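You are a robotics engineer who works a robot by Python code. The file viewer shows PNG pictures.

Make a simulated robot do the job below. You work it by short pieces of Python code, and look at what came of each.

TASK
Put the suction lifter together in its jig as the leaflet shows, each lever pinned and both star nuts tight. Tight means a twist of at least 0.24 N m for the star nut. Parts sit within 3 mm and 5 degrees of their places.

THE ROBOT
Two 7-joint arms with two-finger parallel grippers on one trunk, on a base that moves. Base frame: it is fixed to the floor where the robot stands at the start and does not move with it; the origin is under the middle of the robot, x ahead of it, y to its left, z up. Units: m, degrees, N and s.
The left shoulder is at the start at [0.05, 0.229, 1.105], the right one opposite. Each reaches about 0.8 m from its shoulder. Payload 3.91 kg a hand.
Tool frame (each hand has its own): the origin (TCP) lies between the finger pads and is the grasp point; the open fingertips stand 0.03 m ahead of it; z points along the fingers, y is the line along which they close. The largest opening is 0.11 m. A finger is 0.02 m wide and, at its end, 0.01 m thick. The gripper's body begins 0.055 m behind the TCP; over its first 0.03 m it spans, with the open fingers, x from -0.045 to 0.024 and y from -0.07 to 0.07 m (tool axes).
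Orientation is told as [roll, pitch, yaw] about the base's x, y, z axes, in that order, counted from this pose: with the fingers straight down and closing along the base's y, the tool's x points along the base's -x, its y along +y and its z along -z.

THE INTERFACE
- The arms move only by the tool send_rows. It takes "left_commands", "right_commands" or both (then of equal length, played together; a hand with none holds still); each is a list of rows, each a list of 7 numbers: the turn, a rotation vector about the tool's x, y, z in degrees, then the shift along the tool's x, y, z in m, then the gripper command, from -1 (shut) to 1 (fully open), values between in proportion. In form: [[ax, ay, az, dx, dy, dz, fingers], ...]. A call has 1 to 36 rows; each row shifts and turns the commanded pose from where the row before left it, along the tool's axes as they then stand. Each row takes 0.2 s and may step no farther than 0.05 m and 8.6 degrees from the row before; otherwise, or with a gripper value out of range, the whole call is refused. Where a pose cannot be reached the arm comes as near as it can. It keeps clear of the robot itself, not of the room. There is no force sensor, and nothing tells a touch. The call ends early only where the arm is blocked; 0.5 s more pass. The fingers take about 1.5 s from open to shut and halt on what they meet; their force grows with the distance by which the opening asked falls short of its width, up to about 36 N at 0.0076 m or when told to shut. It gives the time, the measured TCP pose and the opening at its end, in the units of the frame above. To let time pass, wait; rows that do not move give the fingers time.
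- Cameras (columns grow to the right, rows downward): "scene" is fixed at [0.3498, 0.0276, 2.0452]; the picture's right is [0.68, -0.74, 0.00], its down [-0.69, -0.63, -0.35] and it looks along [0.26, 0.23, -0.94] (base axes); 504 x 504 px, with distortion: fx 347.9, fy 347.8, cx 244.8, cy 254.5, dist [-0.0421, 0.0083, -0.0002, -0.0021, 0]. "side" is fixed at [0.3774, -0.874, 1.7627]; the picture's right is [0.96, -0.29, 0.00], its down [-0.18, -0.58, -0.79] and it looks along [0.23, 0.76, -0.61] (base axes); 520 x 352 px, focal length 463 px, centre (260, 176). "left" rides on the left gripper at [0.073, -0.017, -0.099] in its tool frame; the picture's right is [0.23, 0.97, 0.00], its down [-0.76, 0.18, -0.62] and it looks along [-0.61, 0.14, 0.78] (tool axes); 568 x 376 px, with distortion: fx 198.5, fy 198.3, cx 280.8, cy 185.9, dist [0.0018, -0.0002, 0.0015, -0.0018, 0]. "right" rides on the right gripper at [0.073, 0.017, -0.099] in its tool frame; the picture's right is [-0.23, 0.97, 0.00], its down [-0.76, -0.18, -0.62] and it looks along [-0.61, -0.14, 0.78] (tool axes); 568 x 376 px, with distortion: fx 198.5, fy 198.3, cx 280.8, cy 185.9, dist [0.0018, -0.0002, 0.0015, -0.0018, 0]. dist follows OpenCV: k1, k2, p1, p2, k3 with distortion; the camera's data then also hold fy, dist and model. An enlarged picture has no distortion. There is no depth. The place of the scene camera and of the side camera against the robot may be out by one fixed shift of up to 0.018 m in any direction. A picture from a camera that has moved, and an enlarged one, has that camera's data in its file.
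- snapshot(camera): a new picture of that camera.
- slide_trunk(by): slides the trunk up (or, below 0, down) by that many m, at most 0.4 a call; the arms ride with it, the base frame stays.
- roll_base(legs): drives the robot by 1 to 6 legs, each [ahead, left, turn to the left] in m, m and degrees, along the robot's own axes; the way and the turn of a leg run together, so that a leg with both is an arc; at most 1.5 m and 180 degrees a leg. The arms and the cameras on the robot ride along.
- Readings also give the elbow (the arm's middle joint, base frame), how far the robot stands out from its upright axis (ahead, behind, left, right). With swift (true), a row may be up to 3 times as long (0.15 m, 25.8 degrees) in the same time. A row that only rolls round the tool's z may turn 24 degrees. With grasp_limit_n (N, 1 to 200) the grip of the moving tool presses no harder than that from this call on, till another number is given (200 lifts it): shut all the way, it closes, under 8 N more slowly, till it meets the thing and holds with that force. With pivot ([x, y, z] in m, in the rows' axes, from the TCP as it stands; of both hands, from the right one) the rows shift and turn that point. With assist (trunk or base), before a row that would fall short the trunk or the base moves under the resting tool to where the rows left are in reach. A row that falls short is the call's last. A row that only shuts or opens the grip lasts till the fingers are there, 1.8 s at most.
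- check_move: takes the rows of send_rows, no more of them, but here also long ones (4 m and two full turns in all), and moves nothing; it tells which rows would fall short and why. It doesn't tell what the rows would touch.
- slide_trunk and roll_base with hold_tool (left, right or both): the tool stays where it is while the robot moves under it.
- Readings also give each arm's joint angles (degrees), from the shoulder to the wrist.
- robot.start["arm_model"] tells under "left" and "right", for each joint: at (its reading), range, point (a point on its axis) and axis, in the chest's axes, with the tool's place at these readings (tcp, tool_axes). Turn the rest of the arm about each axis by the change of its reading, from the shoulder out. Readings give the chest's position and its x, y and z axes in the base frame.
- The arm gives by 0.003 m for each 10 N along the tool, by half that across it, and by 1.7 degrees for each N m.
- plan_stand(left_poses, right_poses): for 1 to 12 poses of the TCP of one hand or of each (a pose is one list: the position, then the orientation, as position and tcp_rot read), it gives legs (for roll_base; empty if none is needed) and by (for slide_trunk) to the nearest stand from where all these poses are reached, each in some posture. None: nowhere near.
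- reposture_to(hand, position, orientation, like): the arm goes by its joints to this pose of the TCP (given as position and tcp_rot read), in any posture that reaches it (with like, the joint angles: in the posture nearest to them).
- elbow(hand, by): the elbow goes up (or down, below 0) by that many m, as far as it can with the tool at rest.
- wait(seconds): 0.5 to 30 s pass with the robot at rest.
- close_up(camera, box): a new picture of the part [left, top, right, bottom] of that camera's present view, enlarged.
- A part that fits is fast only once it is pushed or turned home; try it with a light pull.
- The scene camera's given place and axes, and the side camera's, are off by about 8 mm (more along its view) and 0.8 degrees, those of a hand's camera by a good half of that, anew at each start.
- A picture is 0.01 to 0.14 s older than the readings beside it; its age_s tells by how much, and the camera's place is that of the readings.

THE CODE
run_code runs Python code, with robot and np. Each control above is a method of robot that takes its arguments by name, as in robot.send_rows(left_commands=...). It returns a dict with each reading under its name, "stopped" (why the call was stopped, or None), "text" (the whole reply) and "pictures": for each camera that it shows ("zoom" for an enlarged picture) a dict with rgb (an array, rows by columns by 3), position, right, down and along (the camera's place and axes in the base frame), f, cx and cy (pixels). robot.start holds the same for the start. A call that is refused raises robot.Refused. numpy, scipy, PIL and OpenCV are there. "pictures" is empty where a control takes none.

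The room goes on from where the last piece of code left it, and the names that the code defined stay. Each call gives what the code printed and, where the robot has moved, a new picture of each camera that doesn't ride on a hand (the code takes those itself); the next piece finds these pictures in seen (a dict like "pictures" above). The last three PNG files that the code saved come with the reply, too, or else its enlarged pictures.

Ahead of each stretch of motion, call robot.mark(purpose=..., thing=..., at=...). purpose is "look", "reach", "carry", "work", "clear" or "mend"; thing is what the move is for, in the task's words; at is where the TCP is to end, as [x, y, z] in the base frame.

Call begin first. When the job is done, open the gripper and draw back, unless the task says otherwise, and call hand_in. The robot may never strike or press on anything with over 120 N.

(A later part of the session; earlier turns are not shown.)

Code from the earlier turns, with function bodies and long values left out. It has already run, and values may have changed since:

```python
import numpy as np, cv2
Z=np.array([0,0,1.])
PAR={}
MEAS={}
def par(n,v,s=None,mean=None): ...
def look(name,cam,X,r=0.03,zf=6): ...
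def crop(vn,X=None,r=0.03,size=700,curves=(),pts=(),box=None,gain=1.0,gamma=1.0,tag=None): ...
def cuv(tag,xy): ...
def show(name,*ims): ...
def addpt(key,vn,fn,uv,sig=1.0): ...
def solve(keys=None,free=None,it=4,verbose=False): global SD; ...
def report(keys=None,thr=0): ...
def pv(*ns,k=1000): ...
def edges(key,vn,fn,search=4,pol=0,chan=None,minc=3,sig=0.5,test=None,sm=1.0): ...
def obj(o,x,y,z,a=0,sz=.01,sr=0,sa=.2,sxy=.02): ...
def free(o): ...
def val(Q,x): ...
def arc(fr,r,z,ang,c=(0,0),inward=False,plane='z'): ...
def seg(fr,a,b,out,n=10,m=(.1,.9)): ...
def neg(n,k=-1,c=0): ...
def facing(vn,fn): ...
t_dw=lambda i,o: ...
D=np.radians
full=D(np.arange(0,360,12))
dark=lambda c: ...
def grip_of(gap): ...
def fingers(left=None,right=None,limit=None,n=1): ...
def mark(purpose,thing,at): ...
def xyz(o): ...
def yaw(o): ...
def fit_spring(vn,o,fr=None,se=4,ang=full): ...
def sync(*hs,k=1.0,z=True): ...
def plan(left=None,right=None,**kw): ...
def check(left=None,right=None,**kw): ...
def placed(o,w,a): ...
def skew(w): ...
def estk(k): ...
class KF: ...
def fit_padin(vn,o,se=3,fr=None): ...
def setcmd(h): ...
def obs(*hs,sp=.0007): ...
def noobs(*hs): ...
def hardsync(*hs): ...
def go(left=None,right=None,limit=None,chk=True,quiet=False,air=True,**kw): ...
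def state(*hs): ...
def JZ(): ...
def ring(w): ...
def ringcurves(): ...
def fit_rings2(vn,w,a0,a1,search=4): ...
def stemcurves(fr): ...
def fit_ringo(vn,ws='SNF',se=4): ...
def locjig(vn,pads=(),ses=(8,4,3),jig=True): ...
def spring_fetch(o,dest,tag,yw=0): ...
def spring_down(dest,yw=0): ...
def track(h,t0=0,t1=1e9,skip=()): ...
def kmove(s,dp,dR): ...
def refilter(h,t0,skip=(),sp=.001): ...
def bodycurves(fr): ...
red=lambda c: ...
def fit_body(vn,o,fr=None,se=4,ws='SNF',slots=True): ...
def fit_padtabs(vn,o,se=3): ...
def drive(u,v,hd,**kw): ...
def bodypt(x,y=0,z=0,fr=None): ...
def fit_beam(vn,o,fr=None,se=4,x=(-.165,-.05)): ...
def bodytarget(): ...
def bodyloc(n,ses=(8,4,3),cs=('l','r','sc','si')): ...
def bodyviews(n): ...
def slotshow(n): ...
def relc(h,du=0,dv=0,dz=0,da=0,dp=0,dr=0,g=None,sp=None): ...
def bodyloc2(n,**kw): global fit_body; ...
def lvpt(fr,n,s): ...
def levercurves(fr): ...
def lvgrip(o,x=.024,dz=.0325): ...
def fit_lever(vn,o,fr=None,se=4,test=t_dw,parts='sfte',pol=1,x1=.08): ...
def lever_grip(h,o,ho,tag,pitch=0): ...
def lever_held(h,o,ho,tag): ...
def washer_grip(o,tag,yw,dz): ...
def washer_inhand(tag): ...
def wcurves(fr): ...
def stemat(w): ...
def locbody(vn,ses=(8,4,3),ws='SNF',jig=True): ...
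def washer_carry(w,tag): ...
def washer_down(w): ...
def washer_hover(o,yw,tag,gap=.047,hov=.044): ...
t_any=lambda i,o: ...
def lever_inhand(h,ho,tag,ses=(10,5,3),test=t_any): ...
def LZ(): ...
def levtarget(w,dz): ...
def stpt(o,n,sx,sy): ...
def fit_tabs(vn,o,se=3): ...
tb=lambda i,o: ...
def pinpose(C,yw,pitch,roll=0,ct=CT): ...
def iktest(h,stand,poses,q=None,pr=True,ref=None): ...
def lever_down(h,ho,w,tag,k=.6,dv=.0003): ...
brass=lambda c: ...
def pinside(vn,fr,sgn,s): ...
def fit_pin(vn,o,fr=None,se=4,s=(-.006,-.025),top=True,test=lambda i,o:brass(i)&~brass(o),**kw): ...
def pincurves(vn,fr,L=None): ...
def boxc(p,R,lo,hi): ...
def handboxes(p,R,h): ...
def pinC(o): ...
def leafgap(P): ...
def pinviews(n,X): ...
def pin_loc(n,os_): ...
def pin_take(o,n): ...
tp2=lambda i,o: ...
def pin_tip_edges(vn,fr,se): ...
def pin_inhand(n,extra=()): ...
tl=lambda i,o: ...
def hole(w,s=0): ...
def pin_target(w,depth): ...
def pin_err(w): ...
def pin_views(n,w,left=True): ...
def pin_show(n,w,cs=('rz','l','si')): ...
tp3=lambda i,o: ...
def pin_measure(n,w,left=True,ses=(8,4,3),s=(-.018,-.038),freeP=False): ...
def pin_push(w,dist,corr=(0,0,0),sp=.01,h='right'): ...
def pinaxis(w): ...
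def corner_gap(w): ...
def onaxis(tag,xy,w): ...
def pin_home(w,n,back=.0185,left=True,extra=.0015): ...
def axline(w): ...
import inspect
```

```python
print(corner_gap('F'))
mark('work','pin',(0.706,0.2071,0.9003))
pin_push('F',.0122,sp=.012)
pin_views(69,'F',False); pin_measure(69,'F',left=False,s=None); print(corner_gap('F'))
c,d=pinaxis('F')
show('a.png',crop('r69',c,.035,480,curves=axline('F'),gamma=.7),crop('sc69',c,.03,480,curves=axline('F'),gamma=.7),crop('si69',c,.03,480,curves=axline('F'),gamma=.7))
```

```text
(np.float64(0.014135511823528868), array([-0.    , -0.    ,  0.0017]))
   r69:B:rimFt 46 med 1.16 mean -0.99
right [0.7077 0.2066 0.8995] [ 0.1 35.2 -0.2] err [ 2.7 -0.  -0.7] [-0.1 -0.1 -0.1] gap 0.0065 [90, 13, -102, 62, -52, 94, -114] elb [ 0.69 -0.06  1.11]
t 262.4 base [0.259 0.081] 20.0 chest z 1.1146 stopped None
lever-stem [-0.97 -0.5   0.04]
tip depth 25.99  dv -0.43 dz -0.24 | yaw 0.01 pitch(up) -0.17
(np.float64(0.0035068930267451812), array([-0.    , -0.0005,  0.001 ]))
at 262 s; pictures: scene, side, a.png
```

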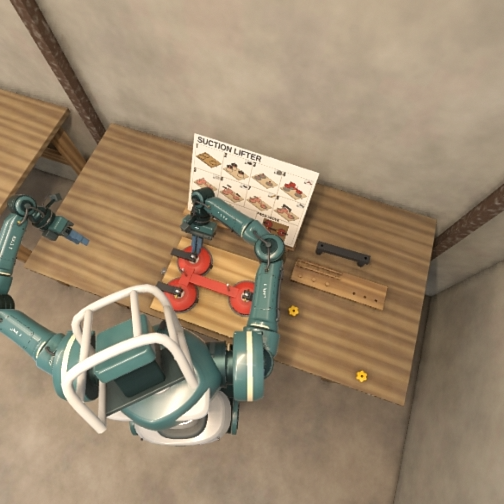

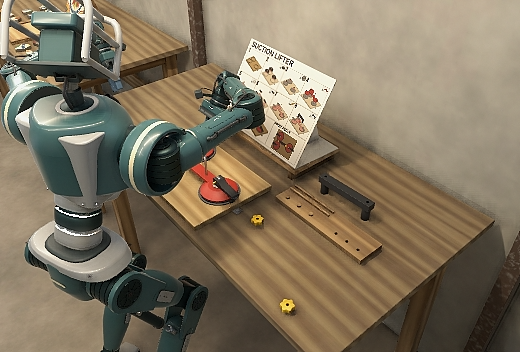

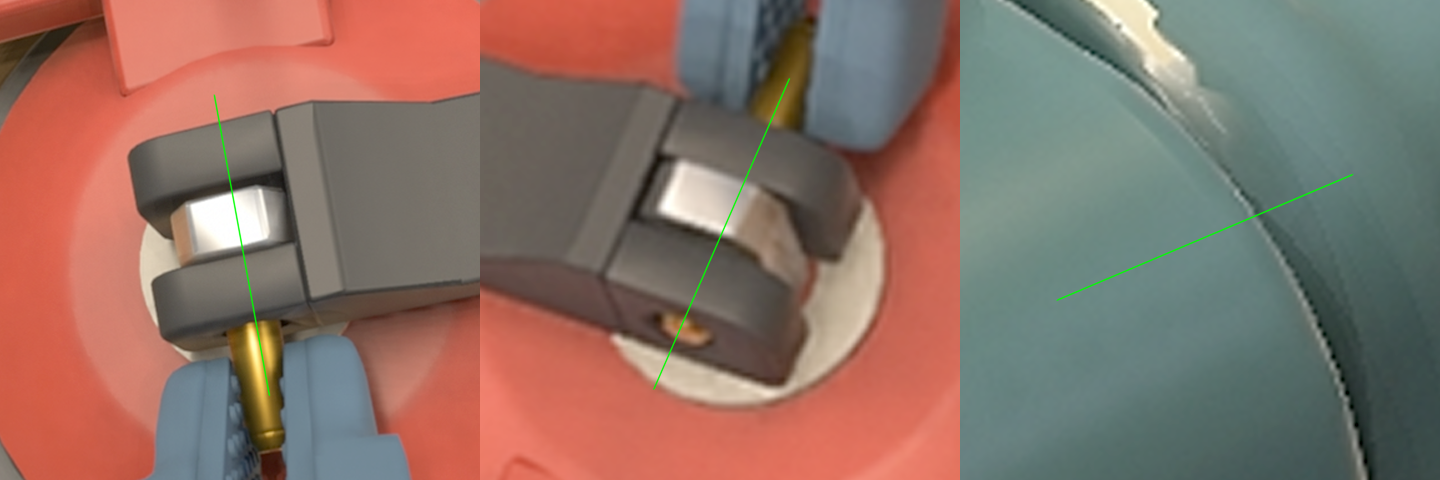

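```python
pin_home('F',70,left=False,extra=-.0005)
c,d=pinaxis('F')
show('a.png',crop('tmpb',c-d*.01,.035,480,gamma=.7),crop('r70',c,.035,480,curves=axline('F'),gamma=.7,tag='A'),crop('sc70',c,.03,480,curves=axline('F'),gamma=.7,tag='B'))
```

```text
corner gap 0.0035068930267451812 [-0.     -0.0005  0.001 ]
gaps 0.0421 0.0146 t 263.0 None
gaps 0.0421 0.0 t 264.7 None
   r70:B:rimFt 46 med 1.32 mean -1.13
right [0.7153 0.2057 0.899 ] [ 0.1 35.2 -0.1] err [ 1.8 -0.9  0.8] [-0.1 -0.1 -0.1] gap 0.0000 [89, 13, -101, 60, -53, 95, -115] elb [ 0.69 -0.06  1.1 ]
t 266.3 base [0.259 0.081] 20.0 chest z 1.1146 stopped None
lever-stem [-1.   -0.36 -0.04]
tip depth 18.33  dv -1.30 dz -0.66 | yaw -0.04 pitch(up) -0.13
corner gap (np.float64(0.011169539160581875), array([-0.    , -0.0014,  0.0005]))
at 266 s; pictures: scene, side, a.png
```

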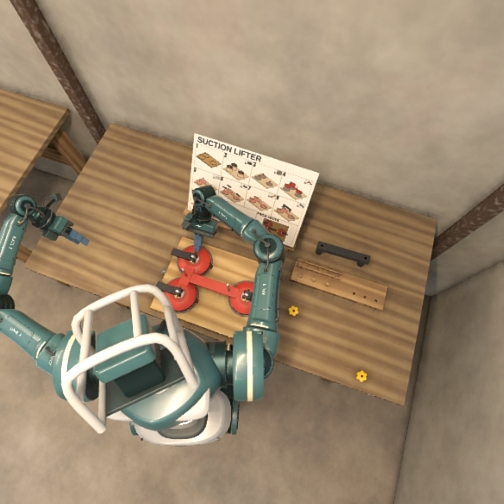

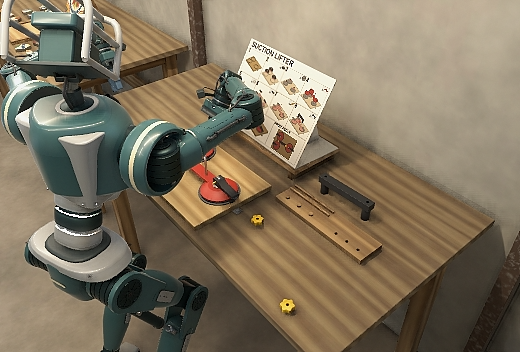

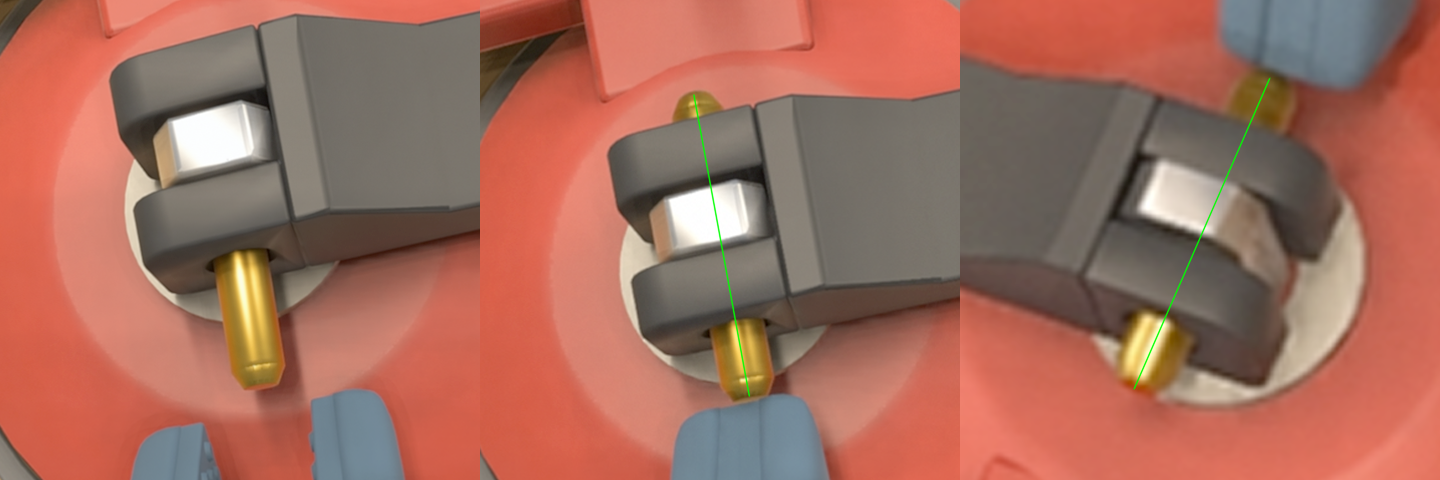

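```python
c,d=pinaxis('F')
go(right=[relc('right',*(d*.0013),sp=.006)],blend=1,air=False,quiet=True,chk=False)
pin_views(71,'F',False); pin_measure(71,'F',left=False,s=None); print(corner_gap('F'))
show('a.png',crop('r71',c,.035,600,curves=axline('F'),gamma=.7,tag='A'),crop('sc71',c,.03,600,curves=axline('F'),gamma=.7,tag='B'))
```

```text
r71:B:rimFt 46 med 1.51 mean -1.31
right [0.7127 0.2057 0.8979] [ 0.1 35.2 -0.2] err [ 0.5 -0.9 -0.3] [-0.1 -0.  -0.1] gap 0.0000 [89, 13, -101, 60, -53, 95, -115] elb [ 0.69 -0.06  1.11]
t 267.2 base [0.259 0.081] 20.0 chest z 1.1146 stopped None
lever-stem [-0.99 -0.42  0.15]
tip depth 20.97  dv -1.29 dz -1.84 | yaw 0.02 pitch(up) -0.09
(np.float64(0.008521082127477231), array([-0.    , -0.0013, -0.0007]))
at 267 s; pictures: scene, side, a.png
```

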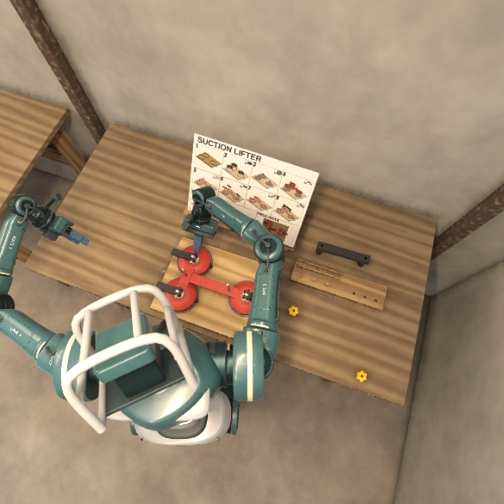

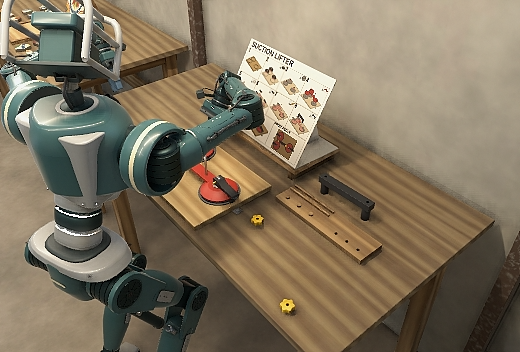

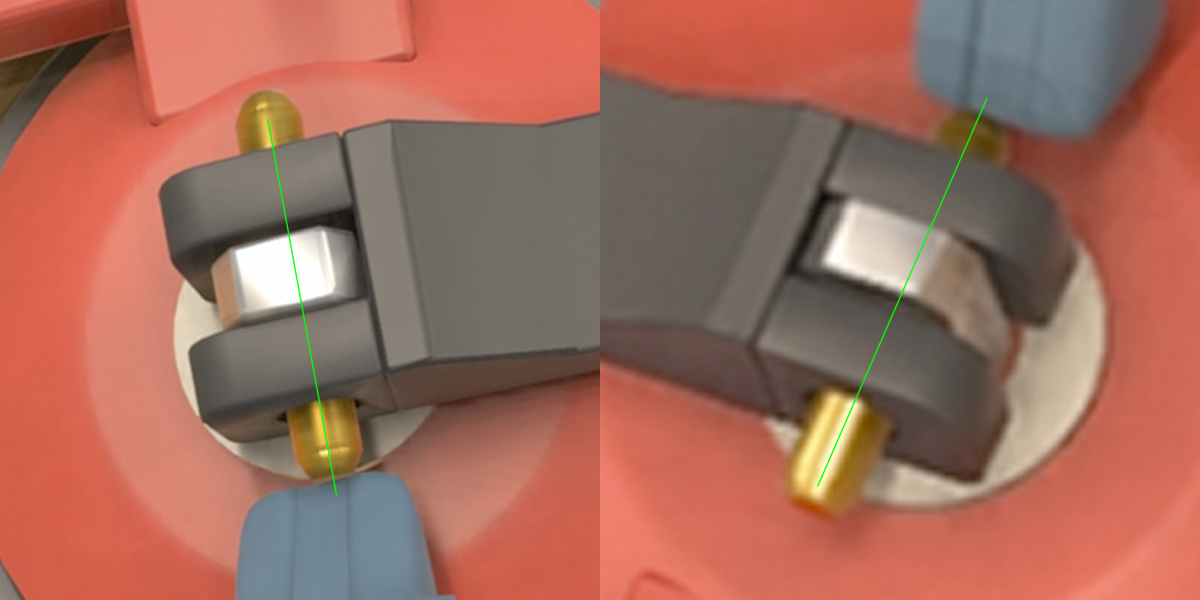

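```python
c,d=pinaxis('F')
cs=xyz('pF')+[0,0,PAR['st.hz']]
print(cs,c,d,{k:round(PAR[k]*1e3,2) for k in PAR if k.startswith('pin.') or k.startswith('lv.')})
def pinmodel(c0,d,off,rend=.0025,ch=.004):
    lat=np.cross(Z,d);a=np.linspace(0,2*np.pi,33)
    ring=lambda s,r:c0+d*(s+off)+r*(np.cos(a)[:,None]*lat+np.sin(a)[:,None]*Z)
    return [ring(.022,rend),ring(-.022,rend),ring(.022-ch,.004),ring(-.022+ch,.004)]
show('a.png',crop('r71',cs+d*.018,.012,480,curves=pinmodel(cs,d,.002),gamma=.7,tag='A'),crop('r71',cs-d*.018,.012,480,curves=pinmodel(cs,d,.002),gamma=.7,tag='C'),crop('sc71',cs+d*.018,.012,480,curves=pinmodel(cs,d,.002),gamma=.7,tag='B'))
show('b.png',crop('r70',cs+d*.018,.012,480,curves=pinmodel(cs,d,-.0006),gamma=.7,tag='A0'),crop('r70',cs-d*.018,.012,480,curves=pinmodel(cs,d,-.0006),gamma=.7,tag='C0'),crop('sc70',cs+d*.018,.012,480,curves=pinmodel(cs,d,-.0006),gamma=.7,tag='B0'))
```

```text
[0.667  0.2071 0.8796] [0.666  0.207  0.8796] [-1.      0.0026 -0.    ] {'lv.w': np.float64(12.96), 'lv.hz': np.float64(11.82), 'lv.sx': np.float64(9.02), 'lv.h': np.float64(23.22), 'lv.shx': np.float64(14.11), 'lv.kx': np.float64(30.08), 'lv.kz': np.float64(12.2), 'lv.tx': np.float64(83.82), 'lv.tz': np.float64(6.63), 'lv.fx': np.float64(-12.03), 'lv.g': 4.9, 'lv.fz': np.float64(1.06), 'pin.r': np.float64(3.94), 'pin.top': np.float64(862.12), 'pin.re': np.float64(2.68), 'pin.L': 43.6}
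at 267 s; pictures: a.png, b.png
```

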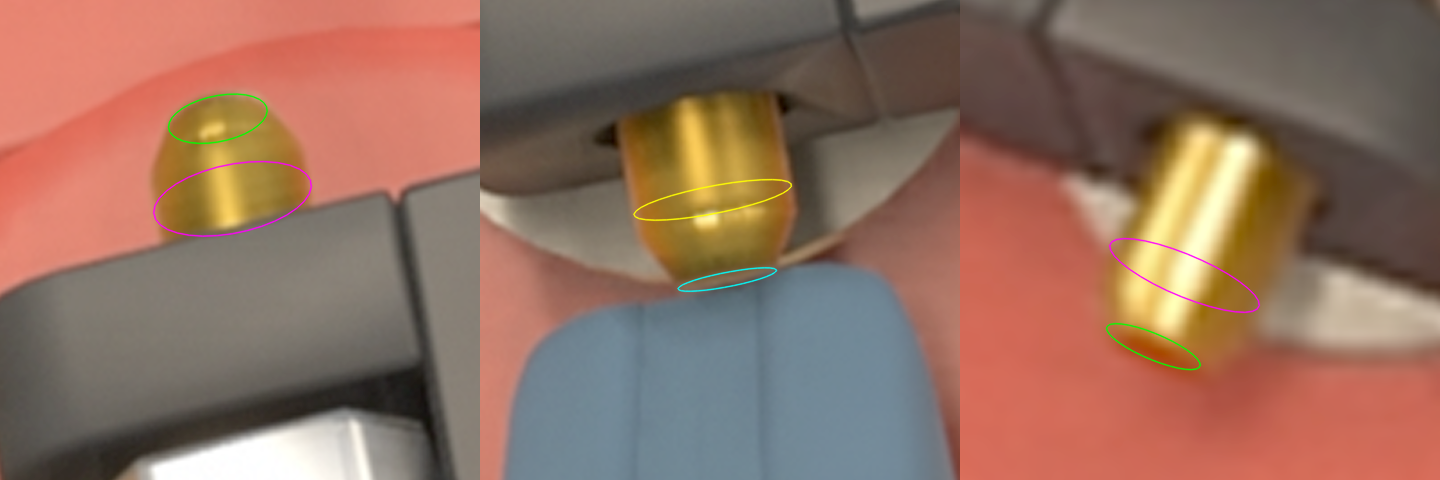

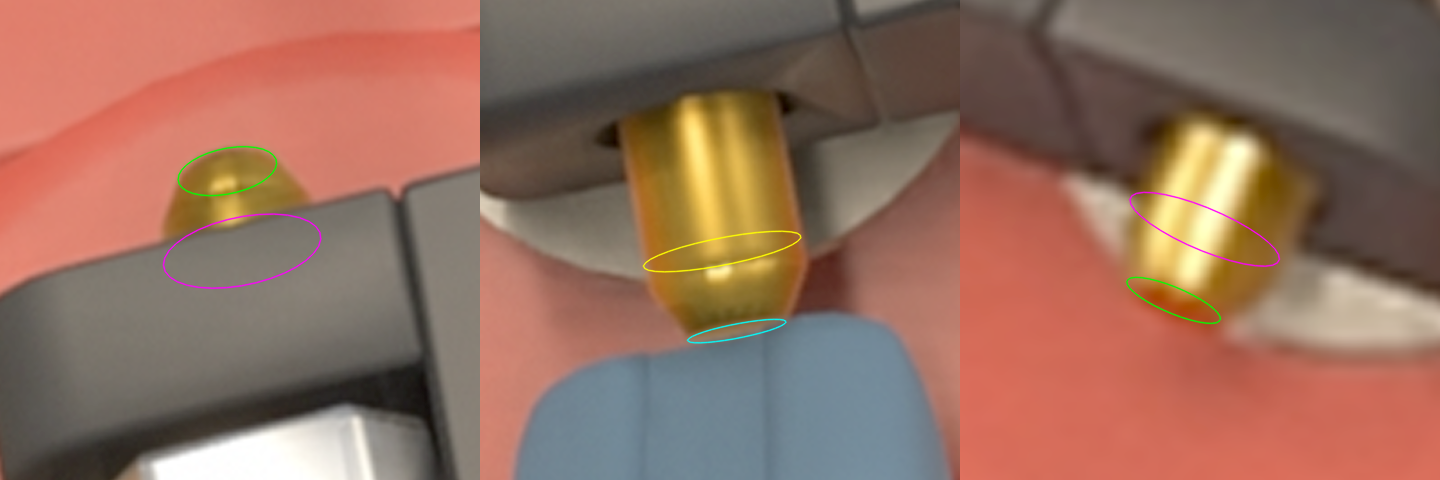

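```python
c,d=pinaxis('F');g0,e0=corner_gap('F')
mark('mend','pin',(0.708,0.2071,0.899))
go(right=[relc('right',*(-d*.0005),g=grip_of(.016),sp=.01)],blend=1,air=False,quiet=True,chk=False)
fingers(right=grip_of(.016))
go(right=[relc('right',*(d*(g0-.0022+.0005)+[0,.001,.001]),sp=.012)],blend=1,air=False,quiet=True,chk=False)
pin_views(72,'F',False); pin_measure(72,'F',left=False,s=None); print(corner_gap('F'))
show('a.png',crop('r72',c,.035,600,curves=pinmodel(cs,d,.002),gamma=.7,tag='A'),crop('sc72',c,.03,600,curves=pinmodel(cs,d,.002),gamma=.7,tag='B'))
```

```text
gaps 0.0421 0.0161 t 268.5 None
   r72:ringo2Ft 38 med 0.92 mean 1.15
right [0.7067 0.2062 0.8989] [ 0.1 35.2 -0.1] err [ 0.8 -1.4 -0.3] [-0.1 -0.1 -0.1] gap 0.0161 [89, 14, -101, 62, -53, 94, -114] elb [ 0.69 -0.06  1.11]
t 269.7 base [0.259 0.081] 20.0 chest z 1.1146 stopped None
lever-stem [-0.88 -0.3  -0.01]
tip depth 27.09  dv -0.88 dz -0.78 | yaw 0.01 pitch(up) -0.14
(np.float64(0.0024080038729997442), array([-0.    , -0.0009,  0.0004]))
at 270 s; pictures: scene, side, a.png
```

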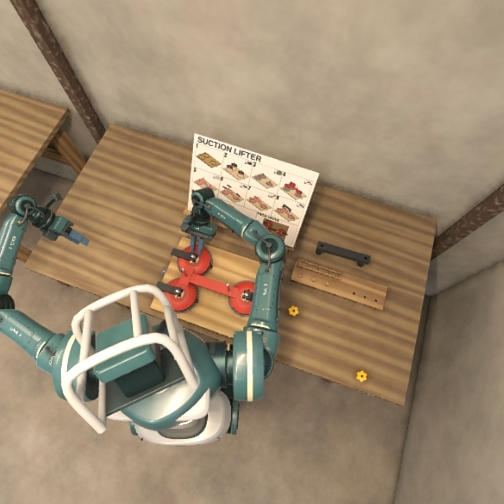

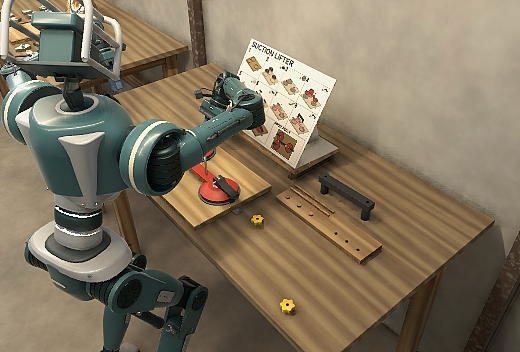

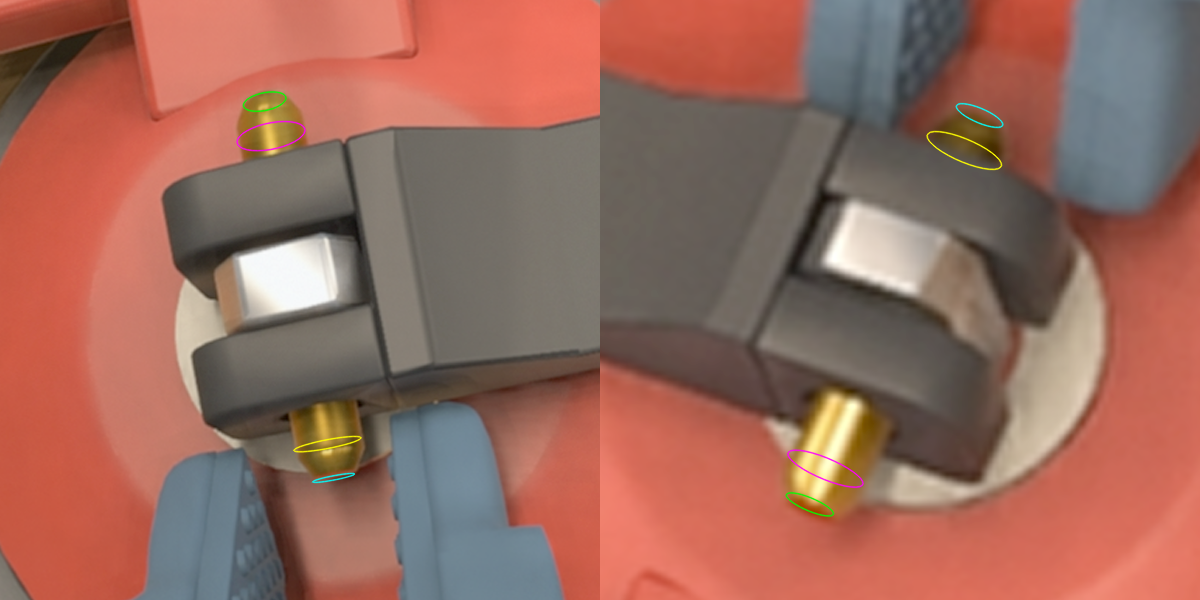

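```python
go(right=[relc('right',*(d*.0009+[0,.0005,0]),sp=.006)],blend=1,air=False,quiet=True,chk=False)
fingers(right=-1,limit=15)
pin_views(73,'F',False); pin_measure(73,'F',left=False,s=None); print(corner_gap('F'))
show('a.png',crop('r73',c,.035,600,curves=pinmodel(cs,d,.002),gamma=.7,tag='A'),crop('sc73',c,.03,600,curves=pinmodel(cs,d,.002),gamma=.7,tag='B'))
```

```text
gaps 0.0421 0.0068 t 271.2 None
   r73:B:rimFt 46 med 0.82 mean -0.81
   r73:ringo2Ft 43 med 0.99 mean 1.08
right [0.7064 0.2072 0.899 ] [ 0.1 35.3 -0.2] err [ 1.5 -0.9 -0.2] [-0.1  0.  -0.1] gap 0.0068 [89, 13, -101, 62, -53, 94, -114] elb [ 0.69 -0.06  1.11]
t 271.2 base [0.259 0.081] 20.0 chest z 1.1146 stopped None
lever-stem [-0.88 -0.38  0.  ]
tip depth 27.35  dv 0.12 dz -0.61 | yaw 0.04 pitch(up) -0.07
(np.float64(0.0021508361965891197), array([0.    , 0.0001, 0.0006]))
at 271 s; pictures: scene, side, a.png
```

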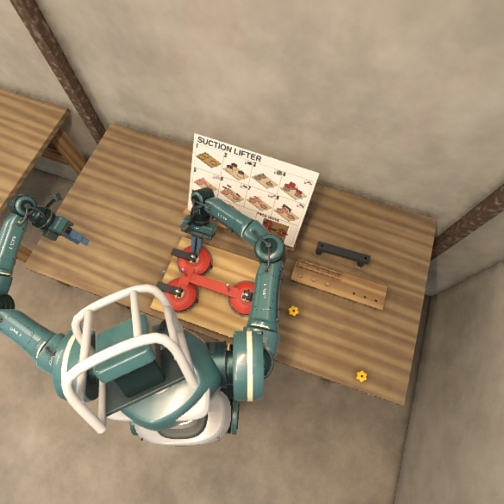

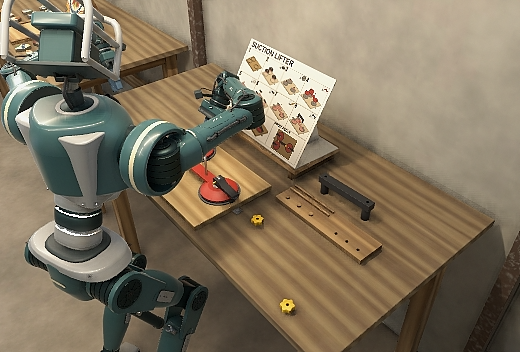

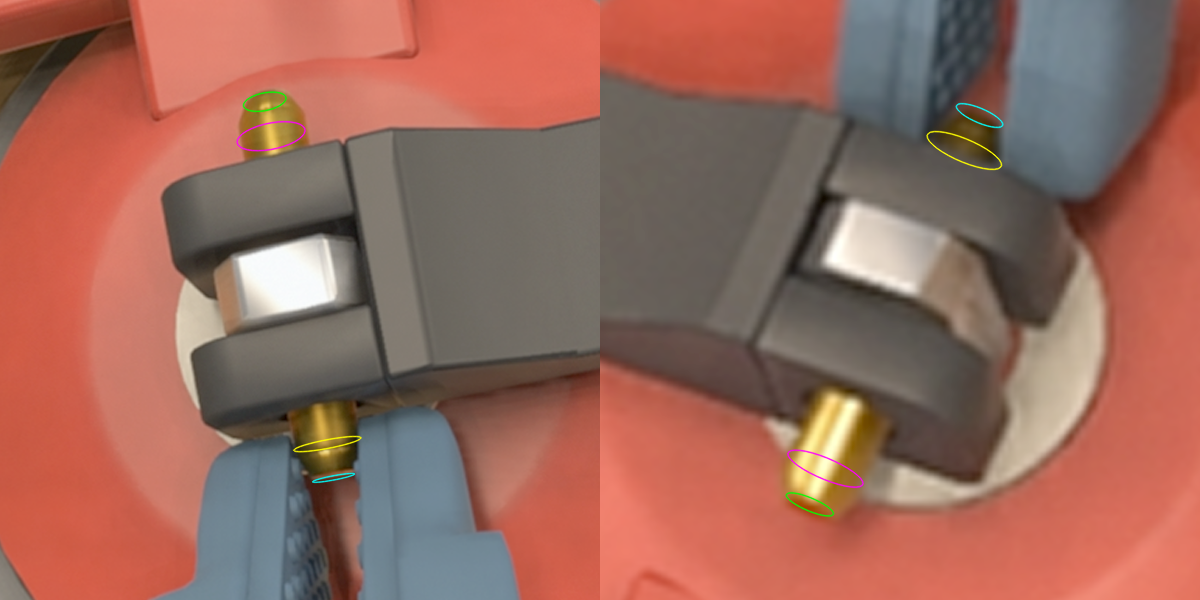

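```python
go(right=[relc('right',*(-d*.0027),sp=.006)],blend=1,air=False,quiet=True,chk=False)
pin_views(74,'F',False); pin_measure(74,'F',left=False,s=None); print(corner_gap('F'))
show('a.png',crop('r74',c,.035,600,curves=pinmodel(cs,d,.0),gamma=.7,tag='A'),crop('sc74',c,.03,600,curves=pinmodel(cs,d,.0),gamma=.7,tag='B'))
```

```text
r74:B:rimFt 45 med 1.15 mean -1.07
right [0.7085 0.2075 0.8995] [ 0.1 35.2 -0.2] err [ 0.8 -0.6  0.3] [-0.1 -0.  -0.2] gap 0.0068 [89, 13, -101, 61, -53, 94, -114] elb [ 0.69 -0.06  1.11]
t 272.2 base [0.259 0.081] 20.0 chest z 1.1146 stopped None
lever-stem [-0.97 -0.3   0.04]
tip depth 25.18  dv 0.42 dz -0.18 | yaw 0.05 pitch(up) -0.08
(np.float64(0.004311145446950824), array([0.    , 0.0004, 0.001 ]))
at 272 s; pictures: scene, side, a.png
```

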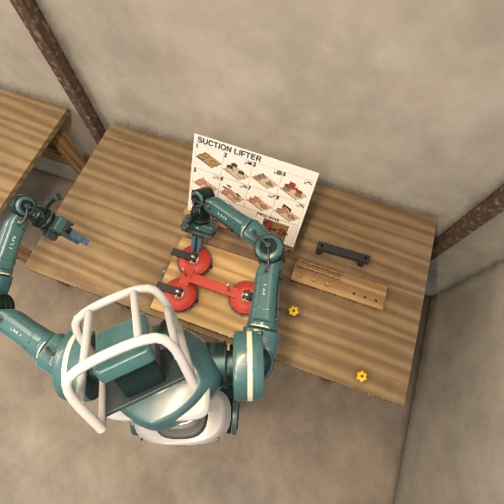

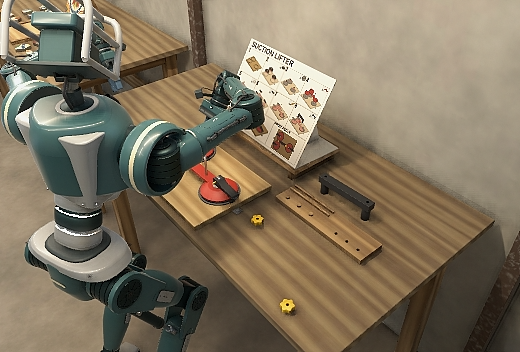

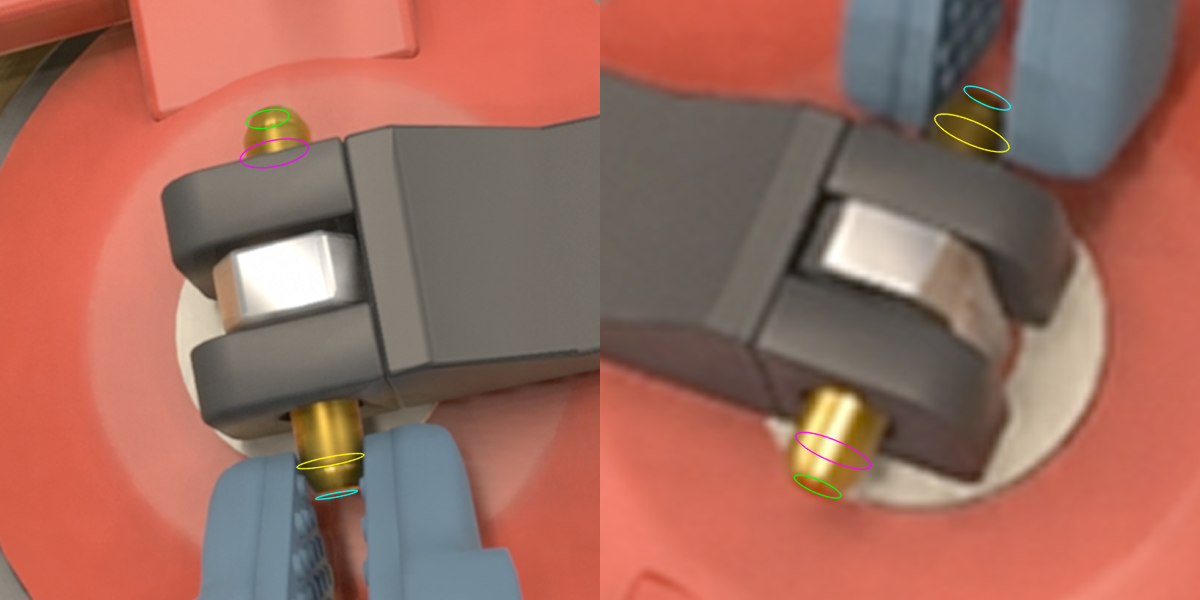

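```python
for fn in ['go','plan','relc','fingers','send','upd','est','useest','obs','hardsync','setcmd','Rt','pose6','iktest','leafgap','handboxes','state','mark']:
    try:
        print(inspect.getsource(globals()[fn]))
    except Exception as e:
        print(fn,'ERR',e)
Xh=np.array([0.868,-0.293,0.86])
look('sc75','scene',Xh,.12,6);look('si75','side',Xh,.12,6)
show('a.png',crop('sc75',Xh,.11,700,gamma=.6,tag='A'),crop('si75',Xh,.11,700,gamma=.6,tag='B'))
```

```text
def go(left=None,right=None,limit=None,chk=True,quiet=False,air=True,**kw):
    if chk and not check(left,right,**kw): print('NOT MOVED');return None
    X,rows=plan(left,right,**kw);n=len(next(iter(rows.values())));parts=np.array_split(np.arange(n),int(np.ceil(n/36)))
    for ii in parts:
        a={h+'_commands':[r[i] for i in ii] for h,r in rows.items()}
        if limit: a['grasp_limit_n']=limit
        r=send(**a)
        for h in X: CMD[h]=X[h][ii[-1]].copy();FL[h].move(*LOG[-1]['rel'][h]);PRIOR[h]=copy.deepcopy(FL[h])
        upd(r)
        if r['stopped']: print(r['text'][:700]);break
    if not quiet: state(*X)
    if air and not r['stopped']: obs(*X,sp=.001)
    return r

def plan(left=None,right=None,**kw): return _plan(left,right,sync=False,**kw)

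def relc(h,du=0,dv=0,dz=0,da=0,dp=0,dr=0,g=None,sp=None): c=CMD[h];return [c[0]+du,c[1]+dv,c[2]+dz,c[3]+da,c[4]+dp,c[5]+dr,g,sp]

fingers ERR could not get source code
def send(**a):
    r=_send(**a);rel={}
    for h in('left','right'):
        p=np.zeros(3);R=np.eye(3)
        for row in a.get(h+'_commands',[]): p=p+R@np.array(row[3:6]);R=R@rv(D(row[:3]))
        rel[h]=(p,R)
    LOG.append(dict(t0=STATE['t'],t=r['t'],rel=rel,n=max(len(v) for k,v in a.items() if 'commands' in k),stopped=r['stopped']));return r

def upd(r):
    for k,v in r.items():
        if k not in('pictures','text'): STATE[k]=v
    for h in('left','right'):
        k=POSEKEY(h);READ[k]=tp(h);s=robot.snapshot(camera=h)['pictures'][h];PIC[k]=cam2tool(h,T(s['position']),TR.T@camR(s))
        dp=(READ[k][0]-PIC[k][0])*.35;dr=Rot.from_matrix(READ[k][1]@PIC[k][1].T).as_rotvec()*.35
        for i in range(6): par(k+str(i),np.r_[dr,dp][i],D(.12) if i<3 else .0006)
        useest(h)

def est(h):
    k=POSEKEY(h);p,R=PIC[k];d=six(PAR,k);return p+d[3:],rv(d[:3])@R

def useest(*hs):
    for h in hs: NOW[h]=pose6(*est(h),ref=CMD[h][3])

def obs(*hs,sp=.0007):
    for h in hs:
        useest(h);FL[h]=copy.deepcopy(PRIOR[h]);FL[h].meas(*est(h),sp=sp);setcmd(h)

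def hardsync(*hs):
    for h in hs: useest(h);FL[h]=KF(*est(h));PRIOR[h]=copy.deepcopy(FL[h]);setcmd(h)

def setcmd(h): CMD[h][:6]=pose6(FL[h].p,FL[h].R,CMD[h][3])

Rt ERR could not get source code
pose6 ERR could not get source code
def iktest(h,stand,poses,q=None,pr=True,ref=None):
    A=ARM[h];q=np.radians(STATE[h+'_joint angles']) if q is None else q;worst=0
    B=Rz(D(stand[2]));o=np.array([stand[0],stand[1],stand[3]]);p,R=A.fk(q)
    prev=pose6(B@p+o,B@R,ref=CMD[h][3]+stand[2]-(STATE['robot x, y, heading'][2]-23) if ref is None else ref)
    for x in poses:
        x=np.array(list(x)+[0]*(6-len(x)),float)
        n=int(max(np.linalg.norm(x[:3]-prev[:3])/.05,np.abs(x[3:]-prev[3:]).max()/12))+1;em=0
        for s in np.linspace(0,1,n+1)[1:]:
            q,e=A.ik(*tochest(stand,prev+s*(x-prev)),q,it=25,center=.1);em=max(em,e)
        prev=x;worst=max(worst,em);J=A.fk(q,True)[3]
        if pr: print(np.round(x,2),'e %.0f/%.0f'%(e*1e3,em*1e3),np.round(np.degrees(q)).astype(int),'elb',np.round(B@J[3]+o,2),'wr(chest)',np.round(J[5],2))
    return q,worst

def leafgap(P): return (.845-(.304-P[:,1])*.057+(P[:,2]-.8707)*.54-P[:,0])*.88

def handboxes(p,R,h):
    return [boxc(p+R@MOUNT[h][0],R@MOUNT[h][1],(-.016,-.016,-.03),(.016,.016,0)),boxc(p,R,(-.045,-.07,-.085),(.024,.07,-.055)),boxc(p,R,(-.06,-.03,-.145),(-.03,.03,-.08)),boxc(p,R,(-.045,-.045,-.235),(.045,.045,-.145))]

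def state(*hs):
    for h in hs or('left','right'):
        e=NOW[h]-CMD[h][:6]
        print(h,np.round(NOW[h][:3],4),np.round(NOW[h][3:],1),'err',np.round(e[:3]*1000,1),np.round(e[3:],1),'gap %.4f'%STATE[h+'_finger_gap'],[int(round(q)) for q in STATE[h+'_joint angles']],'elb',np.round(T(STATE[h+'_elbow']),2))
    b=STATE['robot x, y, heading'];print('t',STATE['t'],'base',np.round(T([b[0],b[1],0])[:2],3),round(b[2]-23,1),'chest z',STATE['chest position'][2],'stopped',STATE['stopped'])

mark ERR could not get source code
at 272 s; pictures: a.png
```

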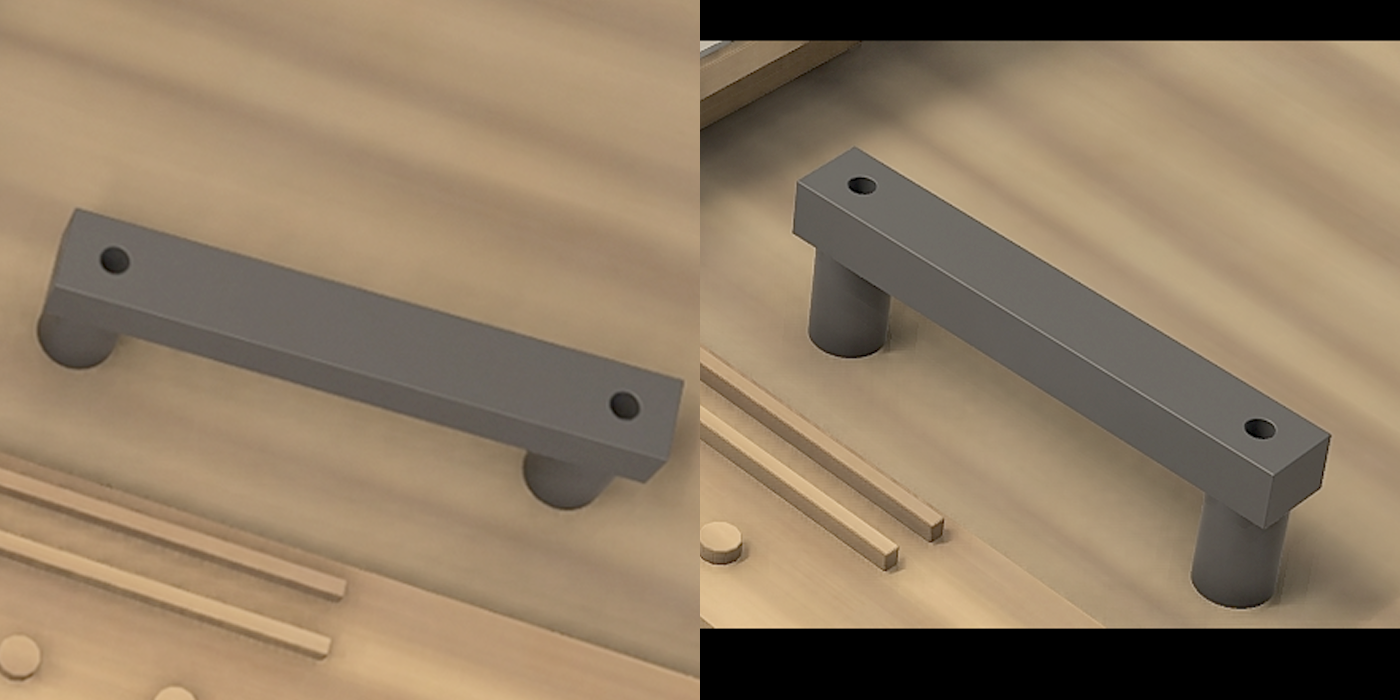

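```python
obj('H',0.866,-0.2937,0.8807,-88.3,sz=.003,sr=0)
for n,v in dict(L=.097,w=.013,s=.08,ri=.0045,t=.02,ro=.013).items(): par('h.'+n,v,.003)
par('h.h',.0615,.003)
def hpt(fr,x,y,z): 
    def f(Q):
        p,R=fr(Q);return p+R@np.array([val(Q,x),val(Q,y),val(Q,z)])
    return f
frH=free('H')
N_=lambda n:(lambda Q:-Q[n])
# x along -V (yaw -88): +x = right end; +y = +U (far)
picks={'sc75':('A',0,[((N_('h.L'),'h.w',0),(77,208)),(('h.L','h.w',0),(683,380)),(('h.L',N_('h.w'),0),(666,461)),((N_('h.L'),N_('h.w'),0),(57,288)),((N_('h.s'),0,0),(115,260)),(('h.s',0,0),(625,405)),(('h.L',N_('h.w'),N_('h.t')),(645,483))]),
 'si75':('B',700,[((N_('h.L'),'h.w',0),(855,147)),(('h.L','h.w',0),(1331,436)),(('h.L',N_('h.w'),0),(1274,474)),((N_('h.L'),N_('h.w'),0),(798,183)),((N_('h.s'),0,0),(862,185)),(('h.s',0,0),(1260,429)),((N_('h.L'),N_('h.w'),N_('h.t')),(793,232)),(('h.L',N_('h.w'),N_('h.t')),(1266,529)),(('h.L','h.w',N_('h.t')),(1321,487))])}
for vn,(tag,off,L) in picks.items():
    for i,(X,xy) in enumerate(L): addpt(vn+':Hp%d'%i,vn,hpt(frH,*X),cuv(tag,(xy[0]-off,xy[1])),sig=1.5)
ks=[k for k in MEAS if ':Hp' in k]
solve(ks,free=lambda n:n.startswith('H.') or n.startswith('h.'))
report(ks);pv('H.x','H.y','H.z','h.L','h.w','h.s','h.t');print(yaw('H'))
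def hcurves(fr):
    p,R=fr(PAR);q=lambda n:PAR['h.'+n];a=np.linspace(0,2*np.pi,33);C=[]
    for z in(0,-q('t')): C.append(np.array([[x*q('L'),y*q('w'),z] for x,y in((1,1),(1,-1),(-1,-1),(-1,1),(1,1))]))
    for s in(1,-1):
        C.append(np.c_[s*q('s')+q('ri')*np.cos(a),q('ri')*np.sin(a),0*a]);C.append(np.c_[s*q('s')+q('ro')*np.cos(a),q('ro')*np.sin(a),0*a-q('h')])
    return [c@R.T+p for c in C]
PAR['h.h']=PAR['H.z']-PAR['tz']
show('a.png',crop('sc75',Xh,.11,700,gamma=.6,curves=hcurves(frH)),crop('si75',Xh,.11,700,gamma=.6,curves=hcurves(frH)))
```

```text
sc75:Hp0 2 med 0.15 mean 0.01
   sc75:Hp1 2 med 0.10 mean 0.10
   sc75:Hp2 2 med 0.58 mean 0.13
   sc75:Hp3 2 med 0.72 mean -0.72
   sc75:Hp4 2 med 0.29 mean 0.29
   sc75:Hp5 2 med 0.19 mean 0.19
   sc75:Hp6 2 med 0.09 mean -0.09
   si75:Hp0 2 med 0.07 mean 0.07
   si75:Hp1 2 med 0.41 mean -0.37
   si75:Hp2 2 med 0.54 mean 0.41
   si75:Hp3 2 med 0.51 mean -0.51
   si75:Hp4 2 med 0.51 mean 0.51
   si75:Hp5 2 med 0.43 mean 0.43
   si75:Hp6 2 med 0.24 mean 0.18
   si75:Hp7 2 med 0.94 mean -0.94
   si75:Hp8 2 med 0.03 mean -0.03
H.x=865.94(0.40) H.y=-294.09(0.26) H.z=880.39(0.52) h.L=95.56(0.26) h.w=13.72(0.29) h.s=80.02(0.42) h.t=20.94(0.65)
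-88.13017169376204
at 272 s; pictures: a.png
```

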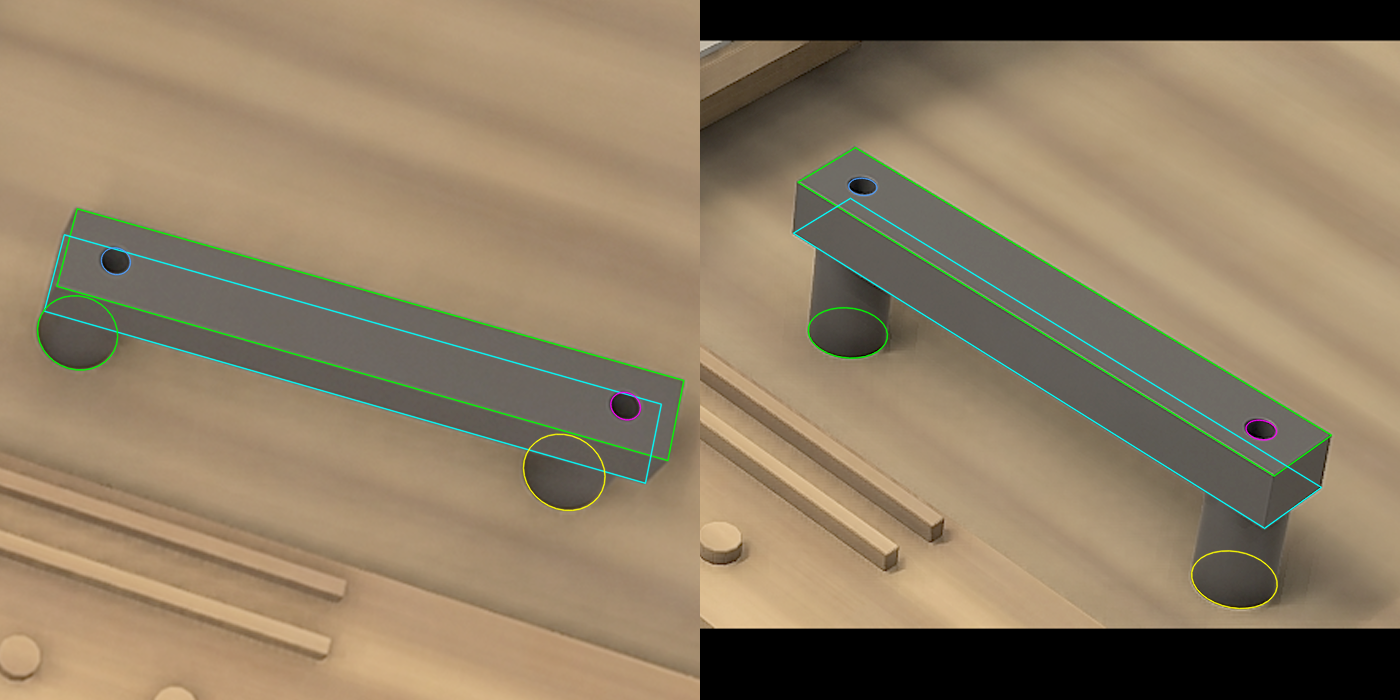

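```python
def fit_handle(vn,o,fr=None,se=4,test=t_dw,parts='slhe',ends=(1,-1),xr=(-.09,.09),zb=None):
    fr=fr or free(o);k=vn+':'+o;n=0;kw=dict(search=se,pol=1,test=test)
    if 's' in parts:
        for s in(1,-1):
            y=neg('h.w',s);fc=facing(vn,seg(fr,(xr[0],y,-.01),(xr[1],y,-.01),(0,s,0))).mean();z=N_('h.t') if fc>0 else 0
            n+=edges(k+':s%d'%s,vn,seg(fr,(xr[0],y,z),(xr[1],y,z),(0,s,0),36,(0,1)),**kw)
    for s in ends:
        x=neg('h.L',s);c=(neg('h.s',s),0)
        if 'e' in parts:
            fc=facing(vn,seg(fr,(x,-.01,-.01),(x,.01,-.01),(s,0,0))).mean();z=N_('h.t') if fc>0 else 0
            n+=edges(k+':e%d'%s,vn,seg(fr,(x,-.012,z),(x,.012,z),(s,0,0),8,(0,1)),**kw)
        if 'h' in parts: n+=edges(k+':h%d'%s,vn,arc(fr,'h.ri',0,full,c),search=min(se,4),pol=1,minc=4,test=lambda i,o:dark(i)&dark(o)&(o[:,0]>i[:,0]+8))
        if 'l' in parts:
            a=D(np.arange(0,360,8.));f=facing(vn,arc(fr,'h.ro',N_('h.h'),a,c));a=a[f>.05]
            if len(a): n+=edges(k+':l%d'%s,vn,arc(fr,'h.ro',N_('h.h'),a,c),**kw)
    return n
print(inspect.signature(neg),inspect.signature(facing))
for se in(4,3):
    for vn in('sc75','si75'): print(fit_handle(vn,'H',se=se))
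    ks=[k for k in MEAS if ':H:' in k or ':Hp' in k]
    solve(ks,free=lambda n:n.startswith('H.') or n.startswith('h.'))
report([k for k in ks if ':H:' in k]);pv('H.x','H.y','H.z','h.L','h.w','h.s','h.t','h.ri','h.ro','h.h');print(yaw('H'))
sT=bodypt(0,0,.092,free('B'));sS=bodypt(-.16,0,.092,free('B'));print(sT,sS)
ims=[]
for cam,k in(('left','l'),('scene','sc'),('side','si')):
    for nm,X in(('T',sT),('S',sS)):
        try:
            look(k+'76'+nm,cam,X-[0,0,.03],.06,6);ims.append(crop(k+'76'+nm,X-[0,0,.03],.05,360,gamma=.7,pts=[X]))
        except Exception as e: print(cam,nm,e)
show('a.png',*ims[::2]);show('b.png',*ims[1::2])
```

```text
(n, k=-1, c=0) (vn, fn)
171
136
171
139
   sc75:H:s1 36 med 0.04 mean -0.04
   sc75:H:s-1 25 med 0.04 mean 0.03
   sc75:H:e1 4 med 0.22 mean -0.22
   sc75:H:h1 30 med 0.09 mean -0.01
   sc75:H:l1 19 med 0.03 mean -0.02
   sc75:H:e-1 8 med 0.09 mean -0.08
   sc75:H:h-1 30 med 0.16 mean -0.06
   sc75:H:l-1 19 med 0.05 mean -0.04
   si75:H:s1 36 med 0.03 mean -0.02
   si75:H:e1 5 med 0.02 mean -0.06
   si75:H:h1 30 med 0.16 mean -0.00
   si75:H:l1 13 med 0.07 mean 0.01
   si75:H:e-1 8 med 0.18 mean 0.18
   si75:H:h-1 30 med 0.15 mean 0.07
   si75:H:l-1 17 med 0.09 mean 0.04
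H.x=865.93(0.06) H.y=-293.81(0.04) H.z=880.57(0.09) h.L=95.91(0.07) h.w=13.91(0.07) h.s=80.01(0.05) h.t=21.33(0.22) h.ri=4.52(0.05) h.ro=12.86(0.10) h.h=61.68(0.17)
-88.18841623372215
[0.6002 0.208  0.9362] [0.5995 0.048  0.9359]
at 272 s; pictures: a.png, b.png
```

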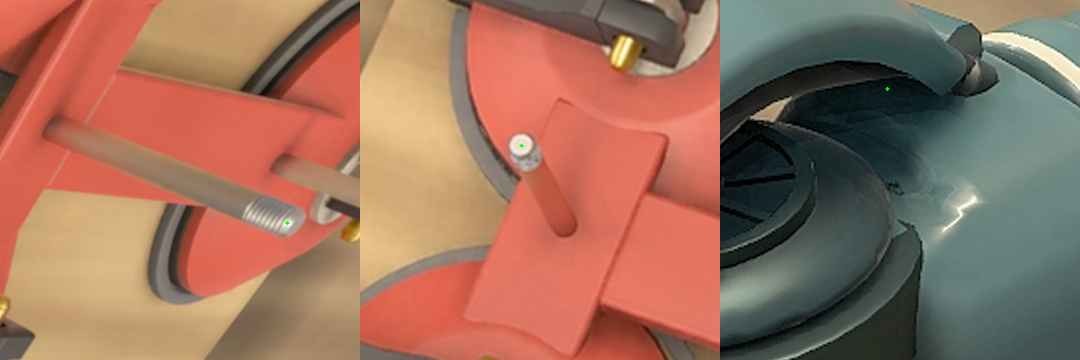

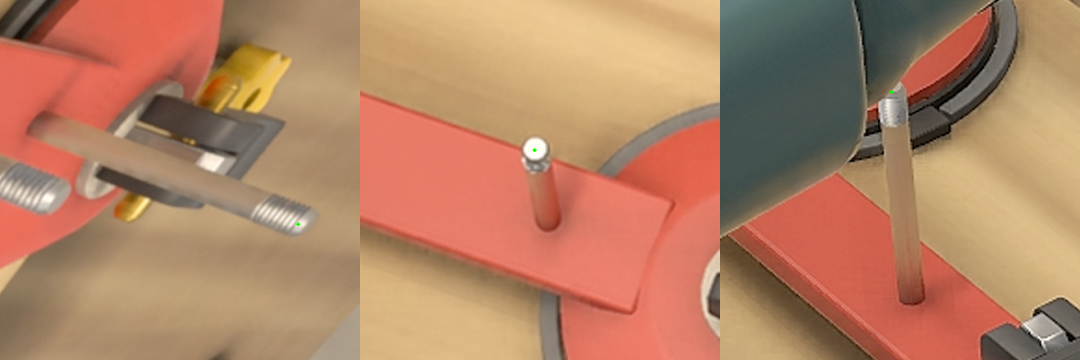

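```python
def studc(X,r=.004,zs=(0,-.001,-.011)):
    a=np.linspace(0,2*np.pi,33);return [X+np.c_[(r-(.001 if z==0 else 0))*np.cos(a),(r-(.001 if z==0 else 0))*np.sin(a),0*a+z] for z in zs]
show('a.png',crop('l76T',sT-[0,0,.005],.012,480,gamma=.9),crop('l76S',sS-[0,0,.005],.012,480,gamma=.9),crop('sc76T',sT-[0,0,.003],.012,480,gamma=.9,curves=studc(sT)))
n1=xyz('nut1');n2=xyz('nut2')
for nm,X in(('1',n1),('2',n2)):
    look('sc76n'+nm,'scene',X,.04,6);look('si76n'+nm,'side',X,.04,6)
show('b.png',*[crop(k+'76n'+nm,X-[0,0,.006],.028,360,gamma=1,pts=[X]) for nm,X in(('1',n1),('2',n2)) for k in('sc','si')])
show('c.png',crop('l76T',sT-[0,0,.005],.012,480,gamma=.9,curves=studc(sT)),crop('l76S',sS-[0,0,.005],.012,480,gamma=.9,curves=studc(sS)),crop('si76S',sS-[0,0,.005],.012,480,gamma=.9,curves=studc(sS)))
```

```text
at 272 s; pictures: a.png, b.png, c.png
```

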